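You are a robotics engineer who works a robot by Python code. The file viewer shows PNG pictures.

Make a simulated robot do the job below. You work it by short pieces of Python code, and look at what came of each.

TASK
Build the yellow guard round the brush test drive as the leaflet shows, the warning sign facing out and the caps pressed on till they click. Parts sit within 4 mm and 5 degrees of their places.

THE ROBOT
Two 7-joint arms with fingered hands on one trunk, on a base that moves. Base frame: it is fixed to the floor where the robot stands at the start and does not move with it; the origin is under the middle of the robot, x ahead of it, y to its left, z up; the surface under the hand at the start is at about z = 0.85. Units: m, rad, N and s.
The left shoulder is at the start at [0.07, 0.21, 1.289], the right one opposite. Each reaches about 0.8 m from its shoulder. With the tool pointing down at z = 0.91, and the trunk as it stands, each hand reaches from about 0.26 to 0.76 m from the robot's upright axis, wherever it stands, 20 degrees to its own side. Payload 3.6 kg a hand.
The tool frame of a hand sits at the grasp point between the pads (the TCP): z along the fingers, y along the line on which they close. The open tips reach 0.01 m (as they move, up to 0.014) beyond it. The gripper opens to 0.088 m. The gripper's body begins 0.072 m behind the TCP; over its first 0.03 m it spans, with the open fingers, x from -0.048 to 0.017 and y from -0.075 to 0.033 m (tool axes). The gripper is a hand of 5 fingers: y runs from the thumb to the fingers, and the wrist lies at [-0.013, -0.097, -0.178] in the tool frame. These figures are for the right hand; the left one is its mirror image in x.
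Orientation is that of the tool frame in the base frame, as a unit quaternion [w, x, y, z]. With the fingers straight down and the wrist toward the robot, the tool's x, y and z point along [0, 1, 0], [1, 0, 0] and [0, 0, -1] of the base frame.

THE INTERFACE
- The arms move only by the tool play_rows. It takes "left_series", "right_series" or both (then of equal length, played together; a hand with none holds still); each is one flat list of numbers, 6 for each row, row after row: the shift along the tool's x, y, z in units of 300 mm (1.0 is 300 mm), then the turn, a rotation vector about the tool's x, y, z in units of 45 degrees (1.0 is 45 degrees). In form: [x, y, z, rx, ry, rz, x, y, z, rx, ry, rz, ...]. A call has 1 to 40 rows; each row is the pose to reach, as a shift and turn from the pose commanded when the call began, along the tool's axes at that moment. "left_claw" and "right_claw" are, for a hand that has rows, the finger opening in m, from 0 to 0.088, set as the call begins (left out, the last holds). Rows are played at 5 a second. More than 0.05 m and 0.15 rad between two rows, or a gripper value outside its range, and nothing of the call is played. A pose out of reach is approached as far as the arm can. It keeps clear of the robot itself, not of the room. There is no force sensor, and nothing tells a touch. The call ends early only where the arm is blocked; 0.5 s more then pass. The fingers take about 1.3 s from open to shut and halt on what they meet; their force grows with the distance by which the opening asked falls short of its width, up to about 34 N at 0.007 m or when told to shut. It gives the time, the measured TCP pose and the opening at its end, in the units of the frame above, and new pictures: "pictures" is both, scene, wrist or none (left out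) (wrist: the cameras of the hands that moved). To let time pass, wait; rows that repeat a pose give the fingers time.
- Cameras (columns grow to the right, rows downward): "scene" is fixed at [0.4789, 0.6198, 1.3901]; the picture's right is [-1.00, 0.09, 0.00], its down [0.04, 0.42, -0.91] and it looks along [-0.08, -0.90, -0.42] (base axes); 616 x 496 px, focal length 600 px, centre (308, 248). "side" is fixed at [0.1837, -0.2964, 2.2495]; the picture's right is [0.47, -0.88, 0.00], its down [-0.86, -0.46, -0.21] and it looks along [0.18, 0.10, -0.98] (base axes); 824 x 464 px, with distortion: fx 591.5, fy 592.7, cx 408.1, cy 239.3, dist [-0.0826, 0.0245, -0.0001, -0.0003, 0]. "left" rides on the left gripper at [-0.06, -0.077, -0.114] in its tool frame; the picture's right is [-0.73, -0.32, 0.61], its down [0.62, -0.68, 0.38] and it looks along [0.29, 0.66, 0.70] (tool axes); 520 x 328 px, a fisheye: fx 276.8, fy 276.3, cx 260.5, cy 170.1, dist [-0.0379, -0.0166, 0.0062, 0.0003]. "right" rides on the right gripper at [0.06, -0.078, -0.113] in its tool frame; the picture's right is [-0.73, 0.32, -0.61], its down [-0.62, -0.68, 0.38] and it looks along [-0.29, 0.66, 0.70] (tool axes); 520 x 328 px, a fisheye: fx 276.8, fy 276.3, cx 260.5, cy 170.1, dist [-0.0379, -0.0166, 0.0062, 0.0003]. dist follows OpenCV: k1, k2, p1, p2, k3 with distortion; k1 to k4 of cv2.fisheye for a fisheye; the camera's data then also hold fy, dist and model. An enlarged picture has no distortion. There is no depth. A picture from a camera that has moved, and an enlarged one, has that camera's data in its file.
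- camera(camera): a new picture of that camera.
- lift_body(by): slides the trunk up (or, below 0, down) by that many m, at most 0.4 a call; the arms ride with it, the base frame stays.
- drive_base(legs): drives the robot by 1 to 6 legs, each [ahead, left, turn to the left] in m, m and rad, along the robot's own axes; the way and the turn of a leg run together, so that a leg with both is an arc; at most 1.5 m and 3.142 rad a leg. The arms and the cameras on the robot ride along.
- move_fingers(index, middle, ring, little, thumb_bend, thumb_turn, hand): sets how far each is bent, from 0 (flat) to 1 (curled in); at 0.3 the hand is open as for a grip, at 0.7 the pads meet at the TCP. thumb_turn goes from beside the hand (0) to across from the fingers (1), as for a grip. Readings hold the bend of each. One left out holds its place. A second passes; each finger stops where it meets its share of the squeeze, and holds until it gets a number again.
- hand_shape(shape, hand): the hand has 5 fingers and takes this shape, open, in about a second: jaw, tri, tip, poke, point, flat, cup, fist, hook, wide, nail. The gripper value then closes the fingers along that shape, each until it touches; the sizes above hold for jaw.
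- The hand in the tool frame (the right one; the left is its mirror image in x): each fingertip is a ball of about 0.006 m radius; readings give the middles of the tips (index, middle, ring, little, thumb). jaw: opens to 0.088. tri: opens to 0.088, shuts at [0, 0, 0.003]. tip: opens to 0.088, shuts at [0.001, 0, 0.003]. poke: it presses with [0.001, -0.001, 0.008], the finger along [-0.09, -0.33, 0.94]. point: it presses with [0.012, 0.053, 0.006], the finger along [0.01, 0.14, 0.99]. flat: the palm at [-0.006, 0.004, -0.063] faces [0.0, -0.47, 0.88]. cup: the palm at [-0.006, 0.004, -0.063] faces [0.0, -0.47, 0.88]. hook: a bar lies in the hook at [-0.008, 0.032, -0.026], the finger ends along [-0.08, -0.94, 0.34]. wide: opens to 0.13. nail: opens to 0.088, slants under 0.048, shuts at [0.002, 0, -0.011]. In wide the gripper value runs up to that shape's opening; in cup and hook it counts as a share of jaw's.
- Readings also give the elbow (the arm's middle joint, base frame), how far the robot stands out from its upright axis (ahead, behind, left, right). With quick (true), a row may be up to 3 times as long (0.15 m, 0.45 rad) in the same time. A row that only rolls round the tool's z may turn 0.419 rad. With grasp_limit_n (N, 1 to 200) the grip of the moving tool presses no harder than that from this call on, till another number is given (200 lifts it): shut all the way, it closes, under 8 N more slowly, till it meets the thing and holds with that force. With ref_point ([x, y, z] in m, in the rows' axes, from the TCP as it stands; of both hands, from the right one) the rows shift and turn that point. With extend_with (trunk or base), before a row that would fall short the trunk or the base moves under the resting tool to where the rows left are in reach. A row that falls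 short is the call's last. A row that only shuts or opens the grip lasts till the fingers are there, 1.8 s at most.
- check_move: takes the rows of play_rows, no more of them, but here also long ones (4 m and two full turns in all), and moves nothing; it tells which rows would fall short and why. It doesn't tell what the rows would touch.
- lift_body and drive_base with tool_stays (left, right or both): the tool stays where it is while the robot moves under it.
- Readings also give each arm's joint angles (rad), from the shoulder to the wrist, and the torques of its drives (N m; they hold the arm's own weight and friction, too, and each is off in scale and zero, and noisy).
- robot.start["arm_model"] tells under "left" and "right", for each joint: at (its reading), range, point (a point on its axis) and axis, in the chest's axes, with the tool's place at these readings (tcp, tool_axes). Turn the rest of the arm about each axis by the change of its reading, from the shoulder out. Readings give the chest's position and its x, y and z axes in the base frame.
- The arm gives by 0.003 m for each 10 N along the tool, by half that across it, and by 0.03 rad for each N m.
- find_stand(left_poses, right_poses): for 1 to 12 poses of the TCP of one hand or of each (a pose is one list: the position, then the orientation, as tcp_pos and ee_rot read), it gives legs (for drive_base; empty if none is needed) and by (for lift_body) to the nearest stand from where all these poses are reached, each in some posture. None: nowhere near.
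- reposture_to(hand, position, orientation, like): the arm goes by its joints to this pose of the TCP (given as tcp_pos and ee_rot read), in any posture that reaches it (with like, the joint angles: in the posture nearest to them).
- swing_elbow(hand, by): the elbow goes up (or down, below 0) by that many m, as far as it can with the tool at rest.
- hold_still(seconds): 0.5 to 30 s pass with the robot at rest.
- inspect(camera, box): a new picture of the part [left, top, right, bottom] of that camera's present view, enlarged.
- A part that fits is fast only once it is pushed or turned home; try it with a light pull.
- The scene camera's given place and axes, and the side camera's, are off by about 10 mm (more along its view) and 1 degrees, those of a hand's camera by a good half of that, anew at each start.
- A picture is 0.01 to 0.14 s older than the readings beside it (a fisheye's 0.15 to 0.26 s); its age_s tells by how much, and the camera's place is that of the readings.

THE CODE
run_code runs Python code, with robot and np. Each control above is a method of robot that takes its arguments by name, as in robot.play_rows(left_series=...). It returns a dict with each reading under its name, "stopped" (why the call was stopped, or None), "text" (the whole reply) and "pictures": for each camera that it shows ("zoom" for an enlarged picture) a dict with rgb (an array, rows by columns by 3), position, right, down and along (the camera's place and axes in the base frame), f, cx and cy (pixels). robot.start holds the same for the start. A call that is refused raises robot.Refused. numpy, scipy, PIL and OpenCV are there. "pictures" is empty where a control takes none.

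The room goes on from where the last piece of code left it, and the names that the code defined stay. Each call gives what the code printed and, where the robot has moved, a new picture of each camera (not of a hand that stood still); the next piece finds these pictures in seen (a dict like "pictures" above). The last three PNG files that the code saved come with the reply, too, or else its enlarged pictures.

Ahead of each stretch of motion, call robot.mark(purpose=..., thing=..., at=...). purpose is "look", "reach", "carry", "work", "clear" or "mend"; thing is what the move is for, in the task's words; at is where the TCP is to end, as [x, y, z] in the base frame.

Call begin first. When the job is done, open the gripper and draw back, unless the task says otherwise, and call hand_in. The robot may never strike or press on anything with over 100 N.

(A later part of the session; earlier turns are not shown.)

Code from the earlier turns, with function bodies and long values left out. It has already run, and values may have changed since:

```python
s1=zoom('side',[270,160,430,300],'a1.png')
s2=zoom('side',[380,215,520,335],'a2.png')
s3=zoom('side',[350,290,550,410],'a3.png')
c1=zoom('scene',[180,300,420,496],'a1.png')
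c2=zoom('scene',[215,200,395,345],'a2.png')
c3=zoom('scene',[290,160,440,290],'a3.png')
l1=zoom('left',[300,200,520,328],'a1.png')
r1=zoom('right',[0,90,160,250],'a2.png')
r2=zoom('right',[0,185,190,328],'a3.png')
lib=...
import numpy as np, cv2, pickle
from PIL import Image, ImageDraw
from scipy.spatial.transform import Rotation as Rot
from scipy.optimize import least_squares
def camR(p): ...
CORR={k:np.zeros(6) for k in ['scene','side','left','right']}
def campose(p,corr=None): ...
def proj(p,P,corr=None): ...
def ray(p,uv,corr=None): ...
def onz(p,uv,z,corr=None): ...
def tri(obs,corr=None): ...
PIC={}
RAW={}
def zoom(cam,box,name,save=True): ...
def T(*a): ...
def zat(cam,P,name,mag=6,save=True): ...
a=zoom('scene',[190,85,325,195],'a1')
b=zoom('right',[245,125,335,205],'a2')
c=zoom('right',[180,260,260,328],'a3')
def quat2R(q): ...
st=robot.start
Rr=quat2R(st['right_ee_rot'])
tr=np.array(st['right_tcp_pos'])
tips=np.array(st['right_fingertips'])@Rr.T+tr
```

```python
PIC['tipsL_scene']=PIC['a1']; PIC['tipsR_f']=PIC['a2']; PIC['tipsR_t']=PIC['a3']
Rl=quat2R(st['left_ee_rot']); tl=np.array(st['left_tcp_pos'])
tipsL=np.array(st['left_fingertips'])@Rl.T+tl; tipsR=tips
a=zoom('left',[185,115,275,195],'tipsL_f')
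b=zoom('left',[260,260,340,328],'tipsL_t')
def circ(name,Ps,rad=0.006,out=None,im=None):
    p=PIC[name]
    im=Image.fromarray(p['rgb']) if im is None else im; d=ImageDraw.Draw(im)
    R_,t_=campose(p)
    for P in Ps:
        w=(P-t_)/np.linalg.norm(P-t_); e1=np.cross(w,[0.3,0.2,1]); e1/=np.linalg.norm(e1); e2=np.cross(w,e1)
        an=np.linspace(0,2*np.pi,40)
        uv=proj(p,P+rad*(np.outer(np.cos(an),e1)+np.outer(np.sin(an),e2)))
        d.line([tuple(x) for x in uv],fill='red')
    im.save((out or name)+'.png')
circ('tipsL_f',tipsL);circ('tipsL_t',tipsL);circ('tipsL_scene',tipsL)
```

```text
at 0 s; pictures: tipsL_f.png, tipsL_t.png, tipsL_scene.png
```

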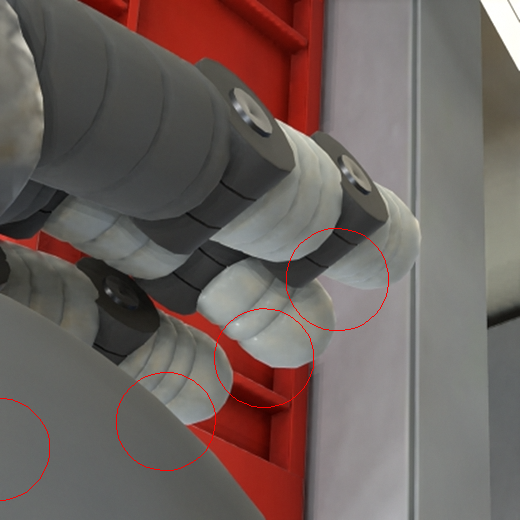

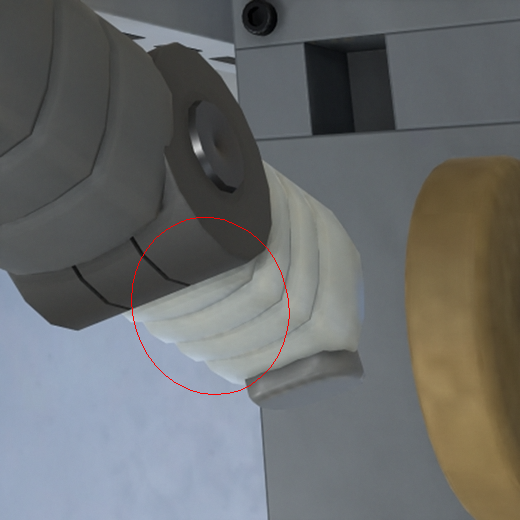

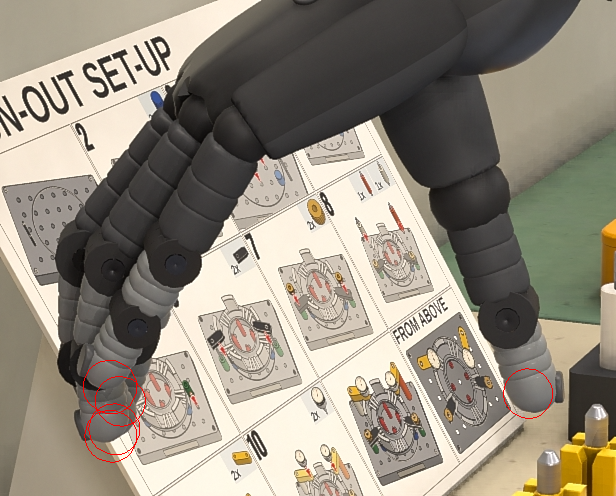

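```python
ba = r'''
SOCK={'FR':(-1,-1),'FM':(0,-1),'FL':(1,-1),'BR':(-1,1),'BM':(0,1),'BL':(1,1)}
def axes(yaw): return np.array([-np.sin(yaw),np.cos(yaw),0]),np.array([np.cos(yaw),np.sin(yaw),0])  # u (left), v (back)
def sock(M,name,su=0,sv=0):
    u,v=axes(M['pyaw']); i,j=SOCK[name]
    return np.array([M['px'],M['py'],M['pz']])+u*(i*M['pu']+su*M['sh'])+v*(j*M['pv']/2+sv*M['sh'])
M=dict(px=0.42,py=0.005,pz=0.875,pyaw=-0.42,pu=0.12,pv=0.12,sh=0.012)
FREE={}
OBS=[]   # (pic, target, uv, sigma_px)  target: name of free point | callable(M) | array
LOBS=[]  # (pic, callable(M)->(A,B), uv array, sigma_px)
def runBA(verbose=True,fixM=(),fixC=(),extra=None):
    cams=[c for c in CORR if c not in fixC]; mk=[k for k in M if k not in fixM]
    for p,t,uv,s in OBS:
        if isinstance(t,str) and t not in FREE:
            o=[(PIC[a],c) for a,b,c,_ in OBS if isinstance(b,str) and b==t]
            FREE[t]=tri(o)[0]
    fk=[k for k in FREE if any(isinstance(o[1],str) and o[1]==k for o in OBS)]
    x0=np.concatenate([CORR[c] for c in cams]+[[M[k] for k in mk]]+[FREE[k] for k in fk])
    def un(x):
        C=dict(CORR); C.update({c:x[6*i:6*i+6] for i,c in enumerate(cams)}); n=6*len(cams)
        m=dict(M); m.update({k:x[n+i] for i,k in enumerate(mk)}); n+=len(mk)
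        return C,m,{k:x[n+3*i:n+3*i+3] for i,k in enumerate(fk)}
    def res(x,split=False):
        C,m,F=un(x); r=[]
        for p,t,uv,s in OBS:
            P=F[t] if isinstance(t,str) else (t(m) if callable(t) else t)
            r.append((proj(PIC[p],P,C)-uv)/s)
        for p,t,uv,s in LOBS:
            a,b=proj(PIC[p],np.array(t(m)),C); n=np.array([a[1]-b[1],b[0]-a[0]]); n/=np.linalg.norm(n)
            r.append((uv-a)@n/s)
        if split: return r
        for c in cams:
            k=1 if c in('scene','side') else 0.6
            r.append(C[c]/(k*np.array([.008,.008,.014,.012,.012,.012])))
        r.append((x[6*len(cams):6*len(cams)+len(mk)]-x0[6*len(cams):6*len(cams)+len(mk)])/0.2)
        if extra: r.append(np.atleast_1d(extra(m,F)))
        return np.concatenate(r)
    s=least_squares(res,x0,loss='soft_l1',f_scale=2.0,x_scale=0.001)
    C,m,F=un(s.x); CORR.update({k:v.copy() for k,v in C.items()}); M.update(m); FREE.update(F)
    cov=np.linalg.inv(s.jac.T@s.jac); sd=np.sqrt(np.diag(cov))
    if verbose:
        for i,c in enumerate(cams): print(c,'mm',np.round(CORR[c][:3]*1e3,1),'deg',np.round(np.degrees(CORR[c][3:]),2),'sd',np.round(sd[6*i:6*i+3]*1e3,1),np.round(np.degrees(sd[6*i+3:6*i+6]),2))
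        print({k:(round(float(M[k]),4),round(float(sd[6*len(cams)+i]),4)) for i,k in enumerate(mk)})
        r=res(s.x,True)
        print('rms',np.sqrt(np.mean(np.concatenate(r)**2)))
        for o,e in zip(OBS+LOBS,r):
            if np.abs(e).max()>2.5: print('  big',o[0],o[1] if isinstance(o[1],str) else '',np.round(np.reshape(o[2],(-1,2))[0]),np.round(e*o[3],1))
    return s
'''
open('/workdir/ba.py','w').write(ba); exec(ba)
def sobs(pic,name,order,pts,s=1.2):
    for (su,sv),uv in zip(order,pts):
        if uv is not None: OBS.append((pic,(lambda m,n=name,a=su,b=sv:sock(m,n,a,b)),np.array(uv,float),s))
o=[(1,-1),(1,1),(-1,1),(-1,-1)]
sobs('s1','FR',o,[(402,367),(427,346),(449,372),(424,395)])
sobs('s1','FM',o,[(302,238),(327,218),(349,243),(323,264)])
sobs('s1','BR',o,[(534,265),(559,245),(582,271),(557,292)])
sobs('s1','BM',o,[(433,139),(459,119),(480,145),(455,165)])
sobs('r1','BR',o,[(152,140),(192,135),(209,157),(169,163)])
sobs('r1','BM',o,[(75,22),(118,21),(134,44),(91,45)])
o=[(-1,1),(-1,-1),(1,-1),(1,1)]
sobs('c1','FR',o,[(484,138),(525,144),(515,169),(473,162)])
sobs('c1','FM',o,[(423,268),(472,278),(460,310),(410,300)])
sobs('c1','FL',o,[(348,439),(404,453),None,(331,483)])
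sobs('c1','BL',o,[(99,373),(148,386),(124,424),(73,410)])
o=[(1,1),(-1,1),(-1,-1),(1,-1)]
sobs('l1','FR',o,[(257,172),(297,176),(312,209),(272,205)])
sobs('l1','FM',o,[(121,159),(145,162),(152,189),(127,186)])
sobs('l1','FL',o,[(30,151),(48,153),(49,174),(32,172)])
sobs('l1','BR',o,[(205,46),(232,43),(243,66),(215,68)])
sobs('l1','BM',o,[(98,58),(117,56),(122,75),(102,76)])
sobs('tipsL_t','BL',o,[(304,42),(385,33),(397,130),(312,136)],2)
def fobs(name,*a,s=1.5):
    for i in range(0,len(a),2): OBS.append((a[i],name,np.array(a[i+1],float),s))
fobs('scrBR','s1',(601,277),'c1',(279,78),'l1',(244,35),'r1',(228,166))
fobs('scrFR','s1',(423,413),'c1',(543,131),'l1',(342,227))
fobs('scrBL','c1',(42,421),'tipsL_t',(259,15),s=2.5)
fobs('pin00','s3',(432,212),'c3',(360,127),'r1',(267,437))
fobs('pin01','s3',(520,141),'c3',(228,111),'r1',(390,371))
fobs('pin02','s3',(608,70),'c3',(101,96),'r1',(478,324))
fobs('pin10','s3',(507,305),'c3',(389,87),'r2',(325,148))
fobs('pin11','s3',(595,232),'c3',(263,71),'r1',(444,451))
fobs('pin12','s3',(682,160),'c3',(141,57),'r2',(437,65))
fobs('cap0','s3',(100,91),'c1',(583,95),'l1',(503,265),'r2',(85,32),s=2)
fobs('rackFR','s2',(311,458),'r1',(183,417),'c2',(577,311),s=2)
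fobs('rackFL','s2',(175,296),'r1',(82,272),'c2',(514,441),'l1',(403,149),s=2)
for k,uv in zip([0,1,2],[(112,257),(197,330),(297,382)]): OBS.append(('tipsR_f',tipsR[k],np.array(uv,float),8))
OBS.append(('tipsR_t',tipsR[4],np.array((236,345.)),13))
for k,uv in zip([0,1,2],[(370,240),(284,317),(183,374)]): OBS.append(('tipsL_f',tipsL[k],np.array(uv,float),8))
OBS.append(('tipsL_t',tipsL[4],np.array((283,305.)),13))
OBS.append(('tipsL_scene',tipsL[4],np.array((530,385.)),4))
OBS.append(('tipsL_scene',tipsL[2],np.array((106,416.)),4))
s=runBA()
for k,v in FREE.items(): print(k,v)
circ('tipsL_f',tipsL);circ('tipsR_f',tipsR);circ('tipsL_scene',tipsL)
```

```text
scene mm [ 3.9  3.3 13.6] deg [ 0.15 -0.36 -0.61] sd [2.3 2.3 4.1] [0.19 0.17 0.19]
side mm [ 1.9 -6.4  1.9] deg [ 0.07  0.01 -0.04] sd [5.9 5.8 4.3] [0.25 0.26 0.2 ]
left mm [-4.7  3.4  7.5] deg [-0.42  0.38 -0.22] sd [0.8 0.9 1.2] [0.25 0.22 0.21]
right mm [ 8.3 -5.3 -4.9] deg [-0.    0.28  1.1 ] sd [0.8 1.  1.6] [0.25 0.21 0.15]
{'px': (0.4227, 0.0011), 'py': (0.0027, 0.0016), 'pz': (0.881, 0.0017), 'pyaw': (-0.4147, 0.0031), 'pu': (0.1199, 0.0005), 'pv': (0.1198, 0.0006), 'sh': (0.0123, 0.0001)}
rms 0.6100860249513618
  big r2 pin12 [437.  65.] [ 4.1 -0.5]
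scrBR [ 0.4377 -0.1623  0.8841]
scrFR [ 0.2914 -0.0973  0.8843]
scrBL [0.5547 0.1026 0.8835]
pin00 [ 0.2712 -0.363   1.0295]
pin01 [ 0.3276 -0.3876  1.0297]
pin02 [ 0.3842 -0.4125  1.0295]
pin10 [ 0.2462 -0.4197  1.029 ]
pin11 [ 0.303  -0.4446  1.0298]
pin12 [ 0.3595 -0.4688  1.0299]
cap0 [ 0.2516 -0.1585  0.8667]
rackFR [ 0.2677 -0.2939  0.8744]
rackFL [ 0.318  -0.1751  0.8742]
at 0 s; pictures: tipsL_f.png, tipsR_f.png, tipsL_scene.png
```

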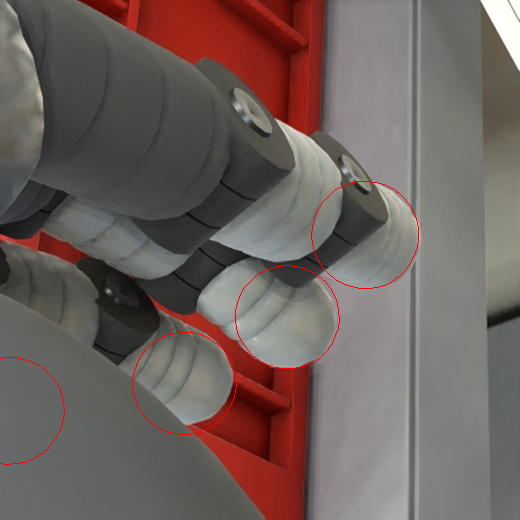

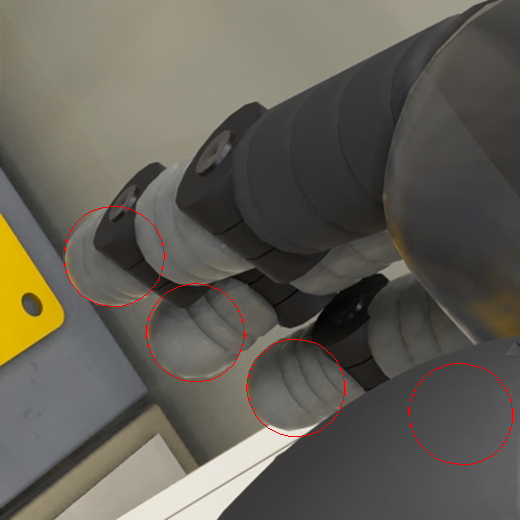

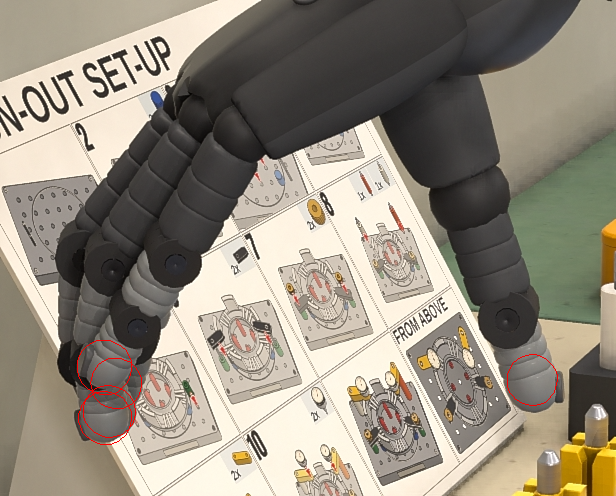

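```python
tools = r'''
def UV(): return axes(M['pyaw'])
Z=np.array([0,0,1.])
def Wp(u,v,z):
    U,V=UV(); return np.array([M['px'],M['py'],0])+u*U+v*V+z*Z
def Lp(P):
    U,V=UV(); d=np.array(P)-np.array([M['px'],M['py'],0]); return np.array([d@U,d@V,d[2]])
def rect(p,O,e1,e2,h1,h2,sc=10,tick=5,label='',grid=False):
    # image right = e1, image up = e2; h in mm; sc px/mm
    if isinstance(p,str): p=PIC[p]
    W,H=int(2*h1*sc),int(2*h2*sc)
    a=(np.arange(W)+.5-W/2)/sc/1e3; b=-(np.arange(H)+.5-H/2)/sc/1e3
    A,B=np.meshgrid(a,b); P=O+A.reshape(-1,1)*e1+B.reshape(-1,1)*e2
    uv=(proj(p,P)-0.5).astype(np.float32).reshape(H,W,2)
    im=Image.fromarray(cv2.remap(p['rgb'],uv[...,0],uv[...,1],cv2.INTER_CUBIC)); d=ImageDraw.Draw(im)
    if tick:
        for k in range(-int(h1/tick),int(h1/tick)+1):
            x=W/2+k*tick*sc; d.line([x,0,x,6],fill='cyan'); d.line([x,H-6,x,H],fill='cyan')
            if k%2==0: d.text((x-6,7),str(k*tick),fill='cyan')
        for k in range(-int(h2/tick),int(h2/tick)+1):
            y=H/2-k*tick*sc; d.line([0,y,6,y],fill='cyan'); d.line([W-6,y,W,y],fill='cyan')
            if k%2==0: d.text((8,y-5),str(k*tick),fill='cyan')
    d.line([W/2-4,H/2,W/2+4,H/2],fill='red'); d.line([W/2,H/2-4,W/2,H/2+4],fill='red')
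    d.text((W/2-20,H-20),label,fill='magenta')
    return im
def sheet(ims,name,cols=3):
    w=max(i.size[0] for i in ims); h=max(i.size[1] for i in ims); rows=(len(ims)+cols-1)//cols
    S=Image.new('RGB',(w*min(cols,len(ims)),h*rows))
    for k,i in enumerate(ims): S.paste(i,((k%cols)*w,(k//cols)*h))
    S.save(name+'.png')
def overlay(name,segs,out=None,up=1,col='red',ret=False):
    p=PIC[name]; im=Image.fromarray(p['rgb'])
    if up!=1: im=im.resize((int(im.size[0]*up),int(im.size[1]*up)),Image.BICUBIC)
    d=ImageDraw.Draw(im)
    for s in segs:
        uv=proj(p,np.array(s))*up; d.line([tuple(x) for x in uv],fill=col)
    if ret: return im
    im.save((out or name)+'.png')
'''
open('/workdir/tools.py','w').write(tools); exec(tools)
U,V=UV()
for k,v in FREE.items(): print(k,Lp(v))
zat('side',FREE['pin01'],'sp',save=False); zat('right',FREE['pin00'],'rp0',8,save=False); zat('right',FREE['pin10'],'rp1',8,save=False)
zat('scene',FREE['pin00']-0.02*Z,'cp0',save=False)
ims=[]
for n,pin in [('sp','pin00'),('rp0','pin00'),('rp1','pin10')]:
    O=FREE[pin].copy(); O[2]=1.012
    ims.append(rect(n,O,-U,V,20,20,10,label=n))
sheet(ims,'a1')
O=FREE['pin00']+0.012*U; O[2]=1.012
sheet([rect('cp0',O,-V,Z,25,25,10),rect('cp0',O-0.012*U,-V,Z,25,25,10)],'a2')
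```

```text
scrBR [-0.1449  0.0802  0.8841]
scrFR [-0.1444 -0.0799  0.8843]
scrBL [0.1446 0.0806 0.8835]
pin00 [-0.3957  0.0087  1.0295]
pin01 [-0.3955  0.0702  1.0297]
pin02 [-0.3954  0.1321  1.0295]
pin10 [-0.4576  0.0087  1.029 ]
pin11 [-0.4575  0.0707  1.0298]
pin12 [-0.457   0.1321  1.0299]
cap0 [-0.2164 -0.0916  0.8667]
rackFR [-0.3339 -0.0223  0.8744]
rackFL [-0.2049 -0.0241  0.8742]
at 0 s; pictures: a1.png, a2.png
```

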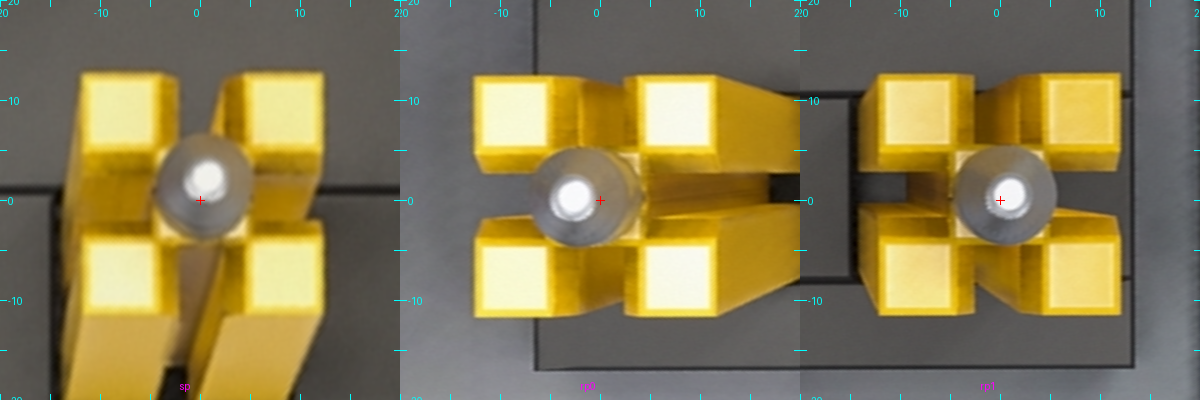

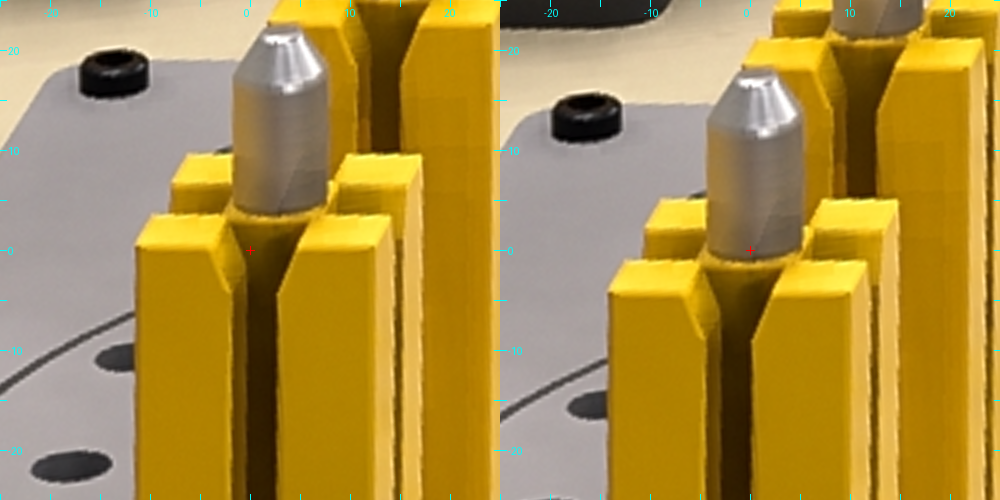

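```python
ims=[];ims2=[];ims3=[]
for n in ['BL','BM','BR','FL','FM','FR']:
    zat('scene',sock(M,n),'c_'+n,save=False); zat('side',sock(M,n),'s_'+n,save=False); zat('left',sock(M,n),'l_'+n,10,save=False)
    ims.append(rect('c_'+n,sock(M,n),-U,V,18,18,10,label=n))
    ims2.append(rect('s_'+n,sock(M,n),-U,V,18,18,10,label=n))
    ims3.append(rect('l_'+n,sock(M,n),-U,V,18,18,10,label=n))
sheet(ims,'a1');sheet(ims2,'a2');sheet(ims3,'a3')
```

```text
at 0 s; pictures: a1.png, a2.png, a3.png
```

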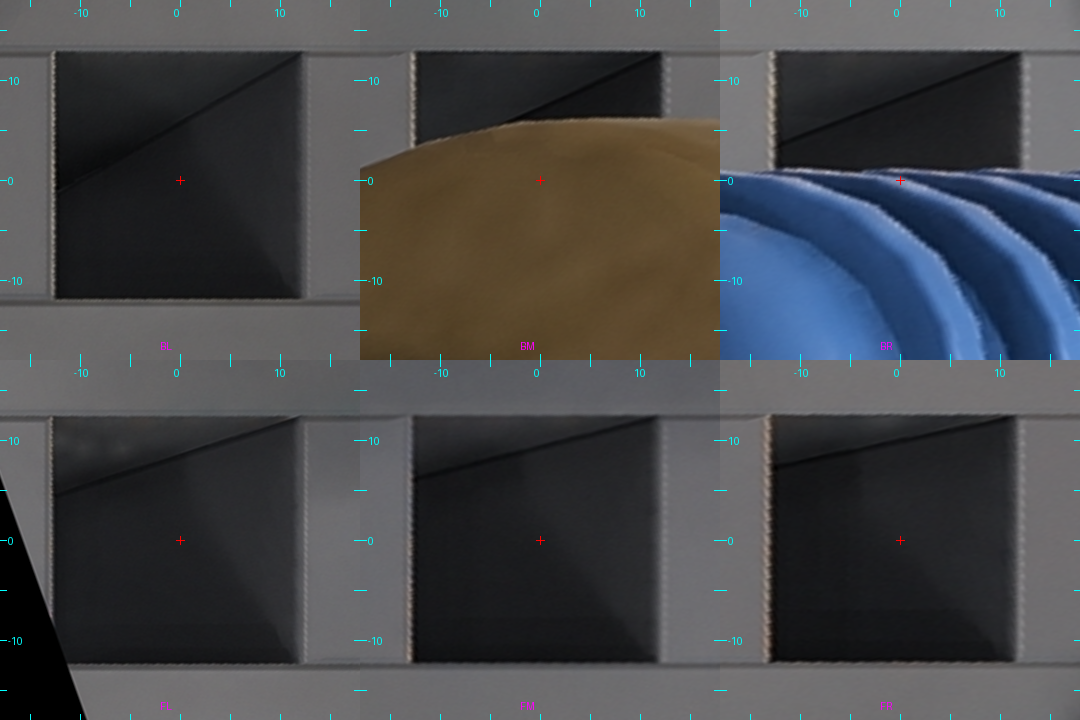

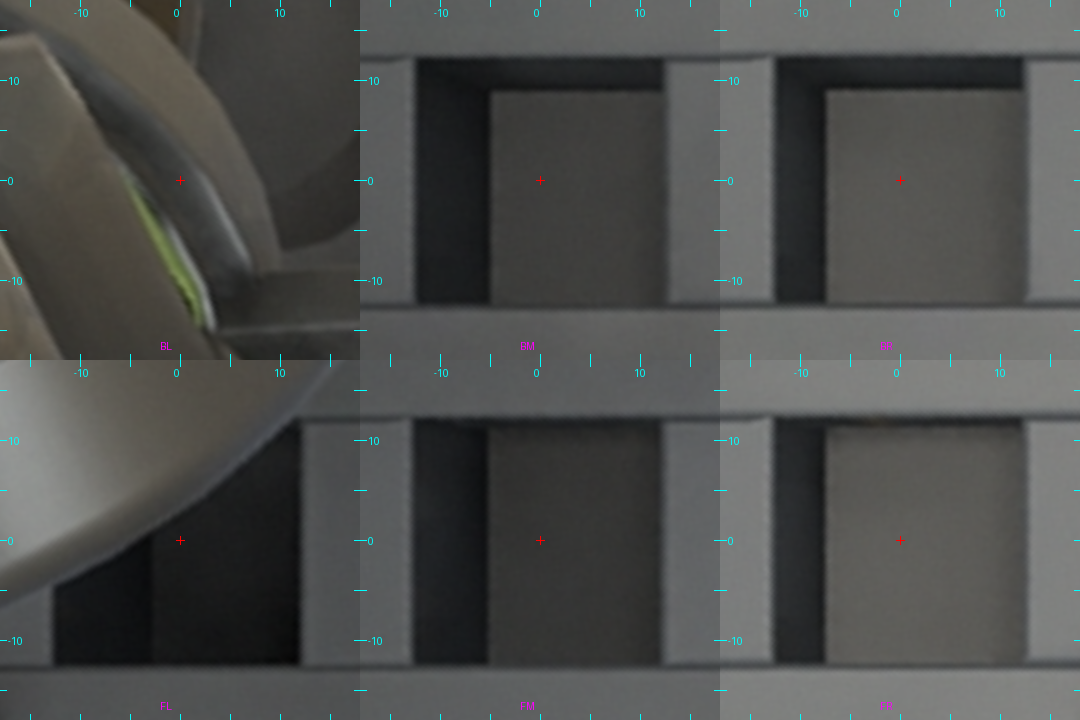

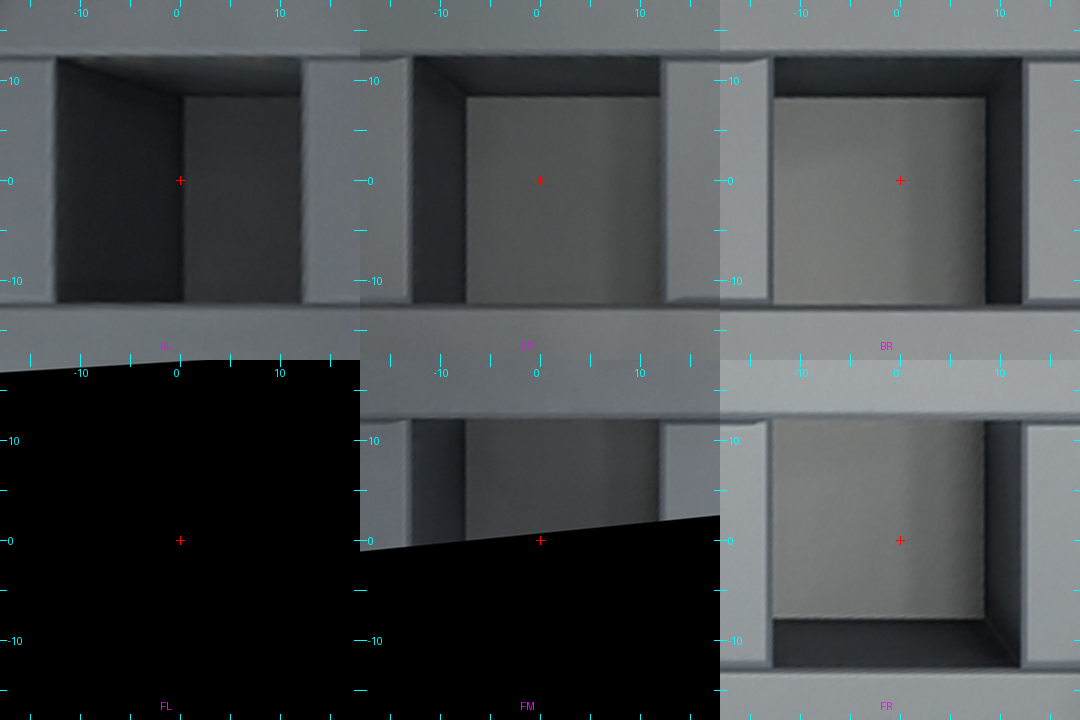

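```python
print(Lp(campose(RAW['side'])[1]),Lp(campose(RAW['scene'])[1]),Lp(campose(RAW['left'])[1]),Lp(campose(RAW['right'])[1]))
zat('side',Wp(-0.27,0.03,0.97),'s_panA',save=True);zat('side',Wp(-0.27,0.15,0.97),'s_panB',save=True)
zat('scene',Wp(-0.26,0.03,0.93),'c_panA',4.5,save=True)
```

```text
[-0.366  -0.0926  2.249 ] [ 0.5759 -0.1975  1.3814] [-0.0712  0.0064  1.2968] [-0.4379  0.0116  1.3558]
at 0 s; pictures: s_panA.png, s_panB.png, c_panA.png
```

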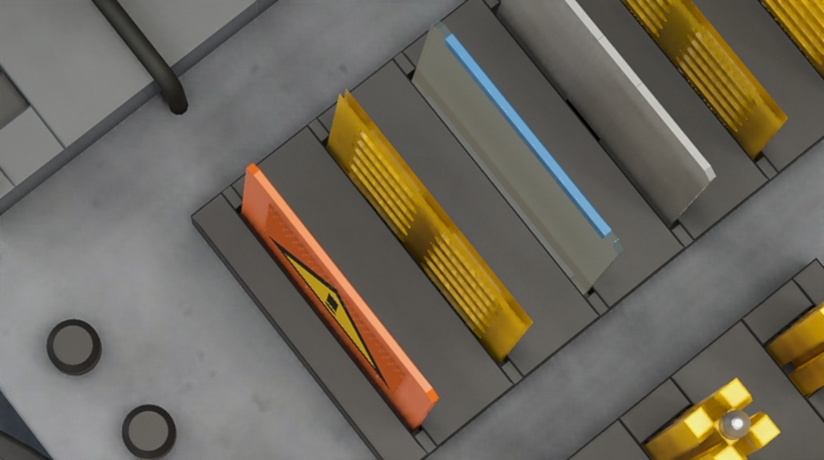

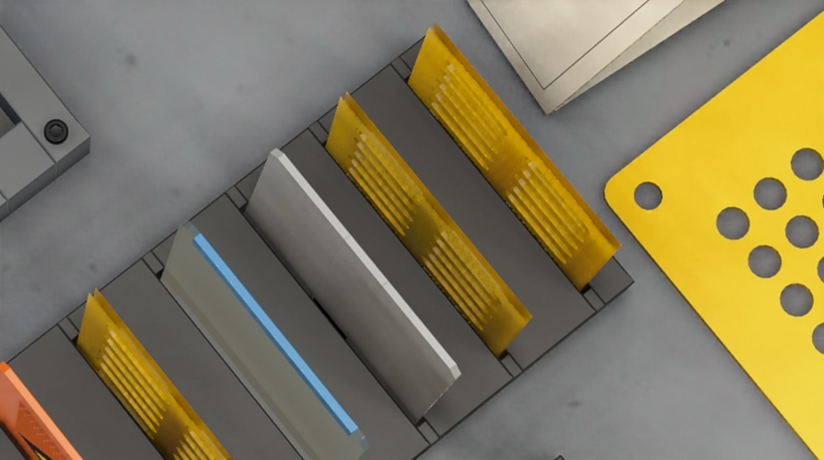

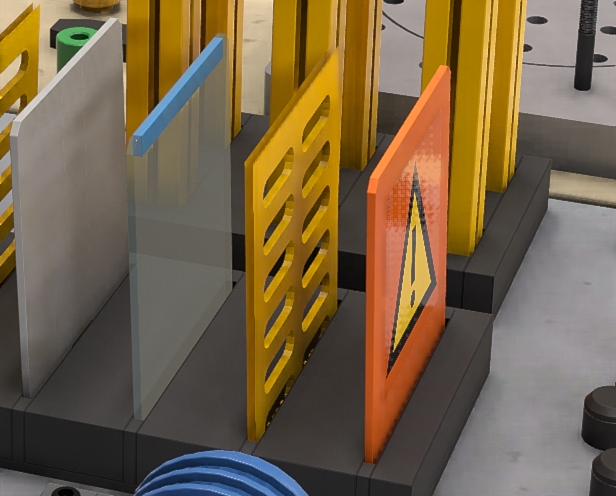

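```python
zat('scene',Wp(-0.26,0.15,0.93),'c_panB',4.5,save=True)
zat('right',Wp(-0.27,0.03,0.96),'r_panA',7);zat('right',Wp(-0.27,0.15,0.96),'r_panB',7)
```

```text
at 0 s; pictures: c_panB.png, r_panA.png, r_panB.png
```

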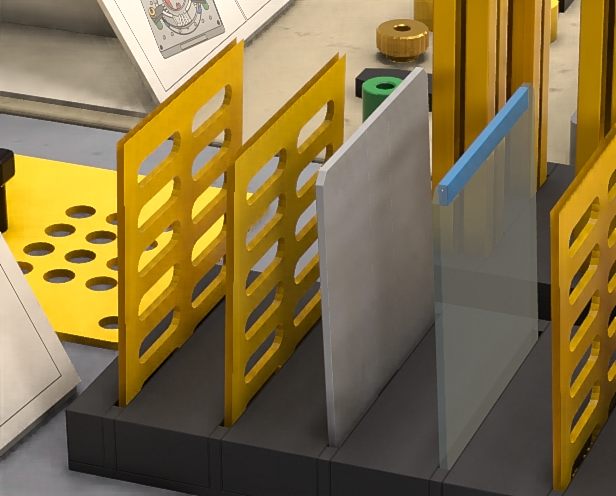

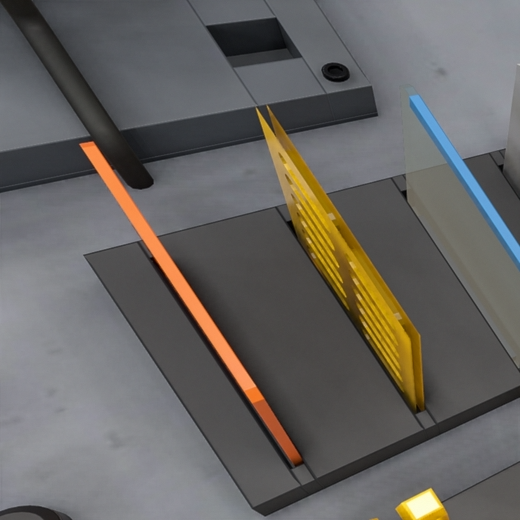

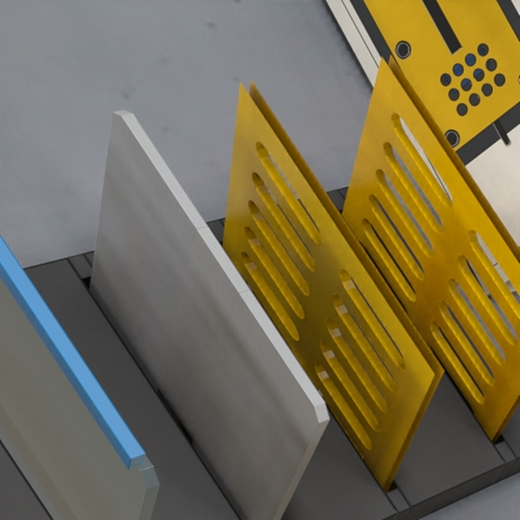

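```python
def TL(label,*a):
    obs=[(PIC[a[i]],a[i+1]) for i in range(0,len(a),2)]
    X,e=tri(obs); print(label,Lp(X),np.round(np.array(e)*1000,1)); return X
TL('sign L','s_panA',(253,167),'c_panA',(375,180),'r_panA',(88,144))
TL('sign R','s_panA',(433,391),'c_panA',(442,66),'r_panA',(252,390))
TL('y1 L','s_panA',(344,93),'c_panA',(249,163),'r_panA',(263,107))
TL('y1 R','s_panA',(529,324),'c_panA',(336,48),'r_panA',(417,336))
TL('win L','s_panA',(450,36),'c_panA',(137,138),'r_panA',(414,96))
TL('win R','s_panA',(607,235),'c_panA',(219,35),'r_panB',(137,456))
TL('grey L','s_panB',(279,151),'c_panB',(324,170),'r_panB',(129,113))
TL('grey R','s_panB',(454,366),'c_panB',(418,67),'r_panB',(319,403))
TL('y2 L','s_panB',(344,94),'c_panB',(232,166),'r_panB',(246,82))
TL('y2 R','s_panB',(529,321),'c_panB',(342,55),'r_panB',(439,375))
TL('y3 L','s_panB',(434,25),'c_panB',(120,143),'r_panB',(386,58))
TL('y3 R','s_panB',(617,247),'c_panB',(240,39))
for n,uv in [('rackFL',(192,216)),]: print(Lp(onz(PIC['s_panA'],uv,0.8743)))
print(Lp(onz(PIC['s_panB'],(634,283),0.8743)))
zoom('side',[495,180,630,310],'s_roof'); zoom('right',[130,120,265,235],'r_roof'); zoom('left',[465,0,520,100],'l_roof')
```

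```text
sign L [-0.218  -0.0023  0.9826] [0.8 0.9 0.4]
sign R [-0.3203 -0.0013  0.9822] [0.7 0.2 0.5]
y1 L [-0.2165  0.0409  0.9826] [0.2 0.3 0.3]
y1 R [-0.3232  0.041   0.982 ] [0.3 1.2 1. ]
win L [-0.2237  0.084   0.982 ] [0.7 0.5 0.5]
win R [-0.3157  0.0834  0.984 ] [0.4 0.1 0.5]
grey L [-0.2188  0.127   0.9838] [0.9 1.1 0.6]
grey R [-0.3194  0.1274  0.9834] [0.7 0.2 0.6]
y2 L [-0.2156  0.1602  0.9818] [0.6 0.8 0.7]
y2 R [-0.3237  0.1603  0.982 ] [0.6 0.2 0.6]
y3 L [-0.2162  0.2031  0.9832] [0.5 0.2 0.6]
y3 R [-0.3232  0.203   0.9827] [0. 0.]
[-0.2052 -0.0246  0.8743]
[-0.3349  0.2243  0.8743]
at 0 s; pictures: s_roof.png, r_roof.png, l_roof.png
```

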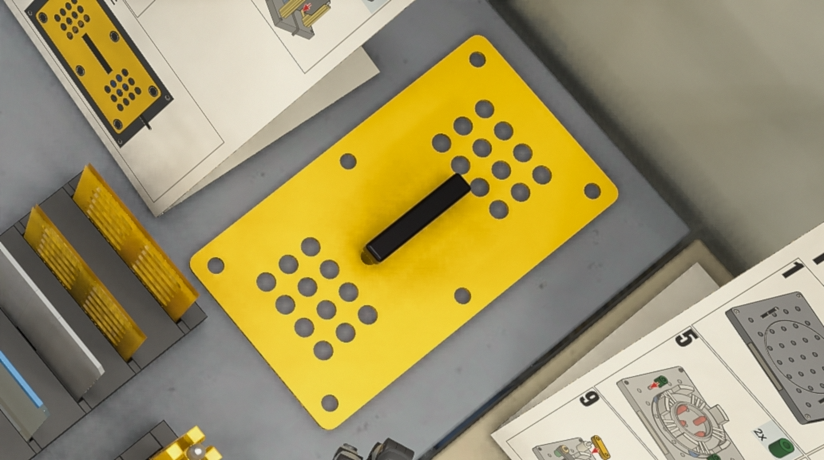

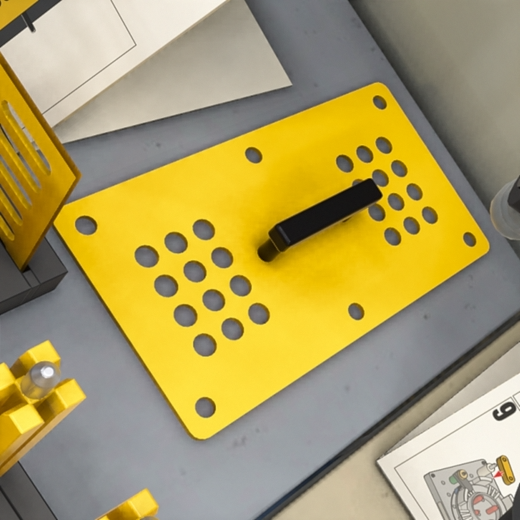

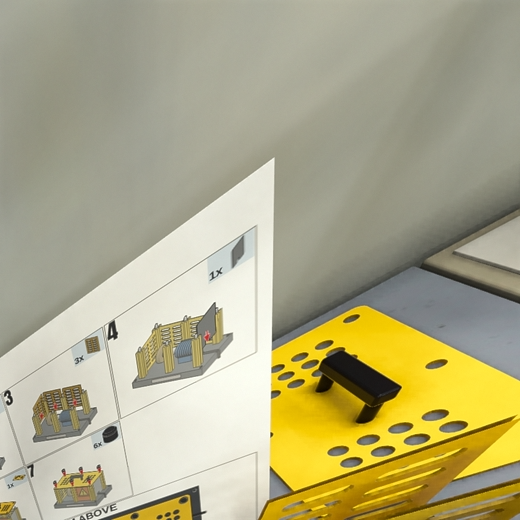

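```python
RH=[]
for a,b in [((216,265),(86,225)),((348,161),(254,155)),((477,59),(380,102)),((330,403),(205,407)),((462,296),(356,311)),((592,191),(469,239))]:
    RH.append(TL('hole','s_roof',a,'r_roof',b))
TL('handle near','s_roof',(373,254),'r_roof',(283,233),'l_roof',(389,391))
TL('handle far','s_roof',(464,181),'r_roof',(376,187),'l_roof',(331,354))
P=TL('leaflet TR','start_side',(571,174),'start_right',(252,58),'start_scene',(141,142)); print(P)
P=TL('leaflet BR','start_side',(492,240),'start_scene',(223,293)); print(P)
print('leaflet BL',onz(PIC['start_side'],(397,105),0.851), Lp(onz(PIC['start_side'],(397,105),0.851)))
print('table corner', onz(PIC['start_side'],(265,198),0.851),onz(PIC['start_side'],(433,419),0.851))
zoom('side',[190,0,470,160],'a1'); zoom('left',[120,20,330,300],'a2')
Image.fromarray(RAW['scene']['rgb']).resize((1232,992),Image.BICUBIC).save('a3.png')
```

```text
hole [-0.3105  0.2566  0.8567] [0.2 0.2]
hole [-0.3114  0.3751  0.858 ] [0.3 0.3]
hole [-0.3118  0.4936  0.8586] [0.2 0.2]
hole [-0.4299  0.2547  0.8603] [0.1 0.1]
hole [-0.4303  0.3728  0.8608] [0.1 0.1]
hole [-0.4308  0.4924  0.8591] [0.3 0.3]
handle near [-0.3701  0.3349  0.8942] [1.2 0.6 0.7]
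handle far [-0.3706  0.4158  0.8934] [0.8 0.4 1.2]
leaflet TR [-0.2724  0.397   1.1154] [3.3 2.4 2.4]
[ 0.6763 -0.4066  1.1154]
leaflet BR [-0.2587  0.2496  0.8579] [0.4 0.4]
[ 0.5468 -0.3347  0.8579]
leaflet BL [0.7508 0.0344 0.851 ] [0.1612 0.2876 0.851 ]
table corner [0.3814 0.2056 0.851 ] [ 0.1117 -0.4018  0.851 ]
at 0 s; pictures: a1.png, a2.png, a3.png
```

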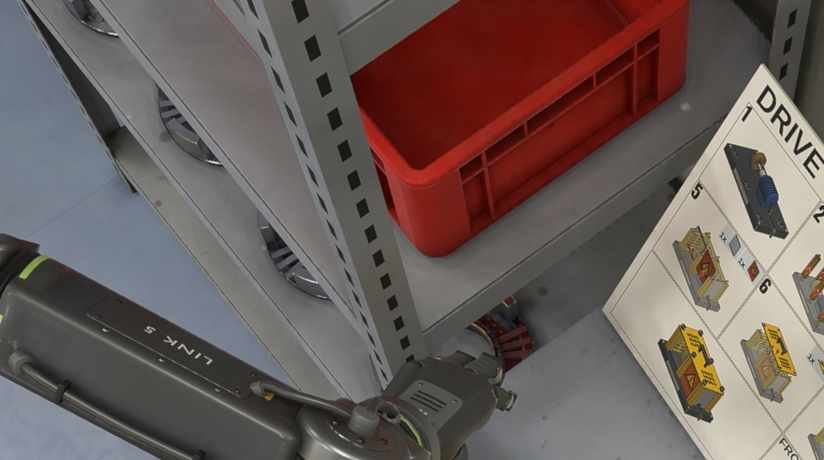

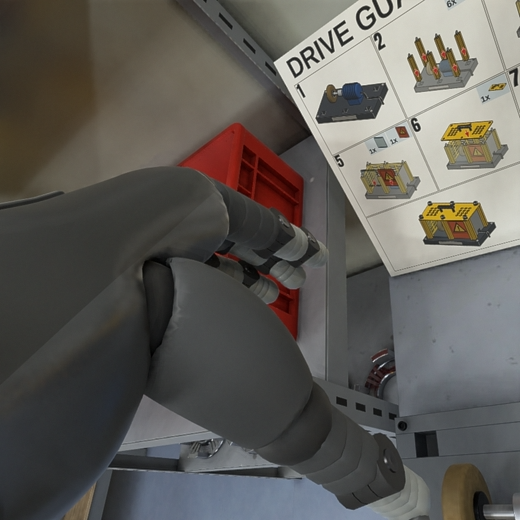

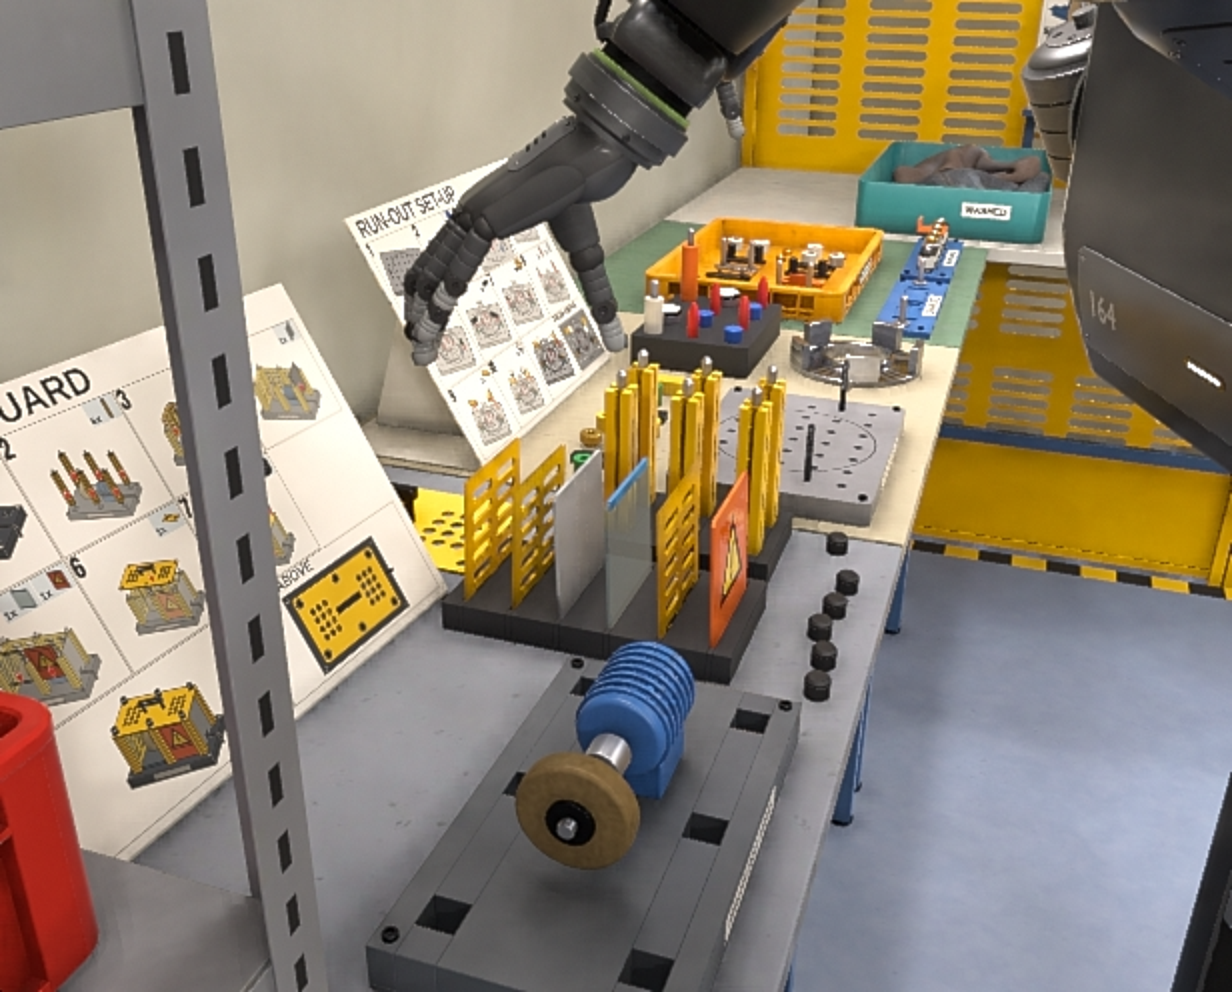

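```python
P=TL('shelf corner','a1',(424,333),'a2',(348,392)); print(P)
mot = r'''
from scipy.spatial.transform import Slerp
R0=np.array([[0,1,0],[1,0,0],[0,0,-1.]])
def Ryaw(a): return Rot.from_rotvec([0,0,a]).as_matrix()@R0
def quat2R(q): return Rot.from_quat([q[1],q[2],q[3],q[0]]).as_matrix()
def R2q(R):
    q=Rot.from_matrix(R).as_quat(); return [q[3],q[0],q[1],q[2]]
def blend(pts,rad):
    pts=[np.array(p,float) for p in pts]; out=[pts[0]]
    rad=[rad]*len(pts) if np.isscalar(rad) else [0]+list(rad)+[0]
    for i in range(1,len(pts)-1):
        a,b,c=pts[i-1],pts[i],pts[i+1]; la=np.linalg.norm(a-b); lc=np.linalg.norm(c-b)
        ra=min(rad[i],la*(0.95 if i==1 else .5)); rc=min(rad[i],lc*(0.95 if i==len(pts)-2 else .5))
        p=b+(a-b)/la*ra; q=b+(c-b)/lc*rc
        for t in np.linspace(0,1,20): out.append((1-t)**2*p+2*t*(1-t)*b+t*t*q)
    out.append(pts[-1]); return np.array(out)
def plan(h,pts,R1=None,vmax=0.04,acc=0.012,rad=0.06,rspan=(0,1),n=None,wmax=0.13,v0=None,v1=None):
    p0,Rs=CMD[h]; R1=Rs if R1 is None else R1
    c=blend([p0]+list(pts),rad); s=np.r_[0,np.cumsum(np.linalg.norm(np.diff(c,axis=0),axis=1))]; L=s[-1]
    ang=Rot.from_matrix(Rs.T@R1).as_rotvec(); A=np.linalg.norm(ang)
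    g=np.linspace(0,1,400); ss=g*L
    v=np.minimum(vmax,np.minimum(np.sqrt(2*(v0 or acc)*(ss+1e-4)),np.sqrt(2*(v1 or acc)*(L-ss+1e-4))))
    t=np.r_[0,np.cumsum(np.diff(ss)/((v[1:]+v[:-1])/2))]
    N=max(1,int(np.ceil(t[-1]))) if n is None else n
    while True:
        f=np.interp(np.arange(1,N+1)/N*t[-1],t,g) if L>1e-6 else np.arange(1,N+1)/N
        w=np.clip((f-rspan[0])/(rspan[1]-rspan[0]),0,1)
        if n is not None or np.max(np.diff(np.r_[0,w]))*A<=wmax: break
        N+=1
    return [(np.array([np.interp(fi*L,s,c[:,k]) for k in range(3)]),Rs@Rot.from_rotvec(ang*wi).as_matrix()) for fi,wi in zip(f,w)]
def rows(h,poses):
    p0,Rs=CMD[h]
    return [float(x) for p,R in poses for x in np.r_[Rs.T@(p-p0)/0.3,Rot.from_matrix(Rs.T@R).as_rotvec()/(np.pi/4)]]
def upd(r):
    global LAST
    LAST=r
    for k,v in r.get('pictures',{}).items():
        if k!='zoom': v=dict(v); v['cam']=k; RAW[k]=v
def meas(h,r=None):
    r=LAST if r is None else r
    return np.array(r[h+'_tcp_pos']),quat2R(r[h+'_ee_rot'])
def report(h):
    p,R=meas(h); pc,Rc=CMD[h]; U,V=UV(); B=np.array([U,V,Z])
    print(h,'t',LAST['clock'],'uvz',Lp(p),'err mm',np.round(B@(p-pc)*1e3,1),'rot err deg',np.round(np.degrees(B@Rot.from_matrix(R@Rc.T).as_rotvec()),2),'gap',LAST[h+'_finger_gap'],'stopped',LAST['stopped'])
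def play(right=None,left=None,pics='wrist',quiet=False,**kw):
    a={}
    if right is not None: a['right_series']=rows('right',right)
    if left is not None: a['left_series']=rows('left',left)
    r=robot.play_rows(pictures=pics,**a,**kw); upd(r)
    for h,ps in(('right',right),('left',left)):
        if ps is not None:
            CMD[h]=ps[-1]
            if not quiet: report(h)
    if r['stopped']: print('STOPPED',r['text'])
    return r
def chk(h,poses):
    r=robot.check_move(**{h+'_series':rows(h,poses)}); return r['text']
def cam(c):
    r=robot.camera(camera=c)
    v=dict(r['pictures'][c]); v['cam']=c; RAW[c]=v; return v
def mark(purpose,thing,at): robot.mark(purpose=purpose,thing=thing,at=[float(x) for x in at])
'''
open('/workdir/mot.py','w').write(mot); exec(mot)
LAST=robot.start
CMD={'left':(np.array(st['left_tcp_pos']),R0.copy()),'right':(np.array(st['right_tcp_pos']),R0.copy())}
print(st['right_ee_rot'])
RY=Ryaw(M['pyaw'])
for n in ['FR','BR','FM','BM','FL','BL']:
    S=sock(M,n); 
    ps=[(FREE['pin10']-0.035*Z,RY),(FREE['pin10']+0.15*Z,RY),(S+0.3*Z,RY),(S+0.115*Z,RY)]
    print(n,chk('right',ps))
for pos,yw in [([0.22,0.36,1.0],-45),([0.25,0.38,1.0],-45),([0.27,0.40,1.0],-55)]:
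    print(pos,chk('left',[(np.array([0.3,0.25,1.15]),Ryaw(-0.3)),(np.array(pos),Ryaw(np.radians(yw)))]))
```

```text
shelf corner [0.253  0.1447 0.8274] [2. 2.]
[0.657  0.1759 0.8274]
[-0.002, 0.707, 0.708, 0.0]
FR right hand would fall short: row 1, 2, 3, 4 (row 1: joint 4 at its end (1 is at the shoulder); short by 0.097 m and 0.157 rad; another posture of the arm reaches the last pose; with extend_with the robot looks for a place from which the rows are in reach)
right fingertips at the last pose, as now bent (base frame): [[0.365, -0.097, 0.994], [0.36, -0.11, 0.993], [0.354, -0.123, 0.996], [0.347, -0.134, 1.012], [0.272, -0.062, 0.995]]
BR right hand would fall short: row 1, 2, 3, 4 (row 1: joint 4 at its end (1 is at the shoulder); short by 0.097 m and 0.157 rad; another posture of the arm reaches the last pose; with extend_with the robot looks for a place from which the rows are in reach)
right fingertips at the last pose, as now bent (base frame): [[0.474, -0.145, 0.994], [0.47, -0.158, 0.993], [0.464, -0.171, 0.996], [0.457, -0.182, 1.012], [0.382, -0.11, 0.995]]
FM right hand would fall short: row 1, 2, 3, 4 (row 1: joint 4 at its end (1 is at the shoulder); short by 0.097 m and 0.157 rad; the last pose is in reach with the trunk moved by -0.05 m; with extend_with the robot looks for a place from which the rows are in reach)
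right fingertips at the last pose, as now bent (base frame): [[0.413, 0.013, 0.994], [0.408, 0.0, 0.993], [0.403, -0.013, 0.996], [0.395, -0.024, 1.012], [0.32, 0.048, 0.995]]
BM right hand would fall short: row 1, 2, 3, 4 (row 1: joint 4 at its end (1 is at the shoulder); short by 0.097 m and 0.157 rad; the last pose is in reach with the trunk moved by 0.05 m; with extend_with the robot looks for a place from which the rows are in reach)
right fingertips at the last pose, as now bent (base frame): [[0.523, -0.035, 0.994], [0.518, -0.049, 0.993], [0.512, -0.062, 0.996], [0.505, -0.073, 1.012], [0.43, 0.0, 0.995]]
FL right hand would fall short: row 1, 2, 3, 4 (row 1: joint 4 at its end (1 is at the shoulder); short by 0.097 m and 0.157 rad; the last pose is in reach with the trunk moved by 0.1 m; with extend_with the robot looks for a place from which the rows are in reach)
right fingertips at the last pose, as now bent (base frame): [[0.461, 0.123, 0.994], [0.457, 0.109, 0.993], [0.451, 0.097, 0.996], [0.444, 0.086, 1.012], [0.369, 0.158, 0.995]]
BL right hand would fall short: row 1, 2, 3, 4 (row 1: joint 4 at its end (1 is at the shoulder); short by 0.097 m and 0.157 rad; the last pose is in reach with the trunk moved by 0.1 m; with extend_with the robot looks for a place from which the rows are in reach)
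right fingertips at the last pose, as now bent (base frame): [[0.571, 0.074, 0.994], [0.566, 0.061, 0.993], [0.561, 0.048, 0.996], [0.553, 0.037, 1.012], [0.478, 0.11, 0.995]]
[0.22, 0.36, 1.0] left hand would fall short: row 1, 2 (row 1: joint 4 at its end (1 is at the shoulder); short by 0.163 m and 0.14 rad; another posture of the arm reaches the last pose; with extend_with the robot looks for a place from which the rows are in reach)
left fingertips at the last pose, as now bent (base frame): [[0.249, 0.323, 0.998], [0.26, 0.332, 0.997], [0.27, 0.342, 1.0], [0.278, 0.353, 1.016], [0.183, 0.396, 0.999]]
[0.25, 0.38, 1.0] left hand would fall short: row 1, 2 (row 1: joint 4 at its end (1 is at the shoulder); short by 0.163 m and 0.14 rad; another posture of the arm reaches the last pose; with extend_with the robot looks for a place from which the rows are in reach)
left fingertips at the last pose, as now bent (base frame): [[0.279, 0.343, 0.998], [0.29, 0.352, 0.997], [0.3, 0.362, 1.0], [0.308, 0.373, 1.016], [0.213, 0.416, 0.999]]
[0.27, 0.4, 1.0] left hand would fall short: row 1, 2 (row 1: joint 4 at its end (1 is at the shoulder); short by 0.163 m and 0.14 rad; another posture of the arm reaches the last pose; with extend_with the robot looks for a place from which the rows are in reach)
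left fingertips at the last pose, as now bent (base frame): [[0.292, 0.358, 0.998], [0.304, 0.365, 0.997], [0.316, 0.374, 1.0], [0.325, 0.383, 1.016], [0.239, 0.442, 0.999]]
at 0 s; pictures: scene, side
```

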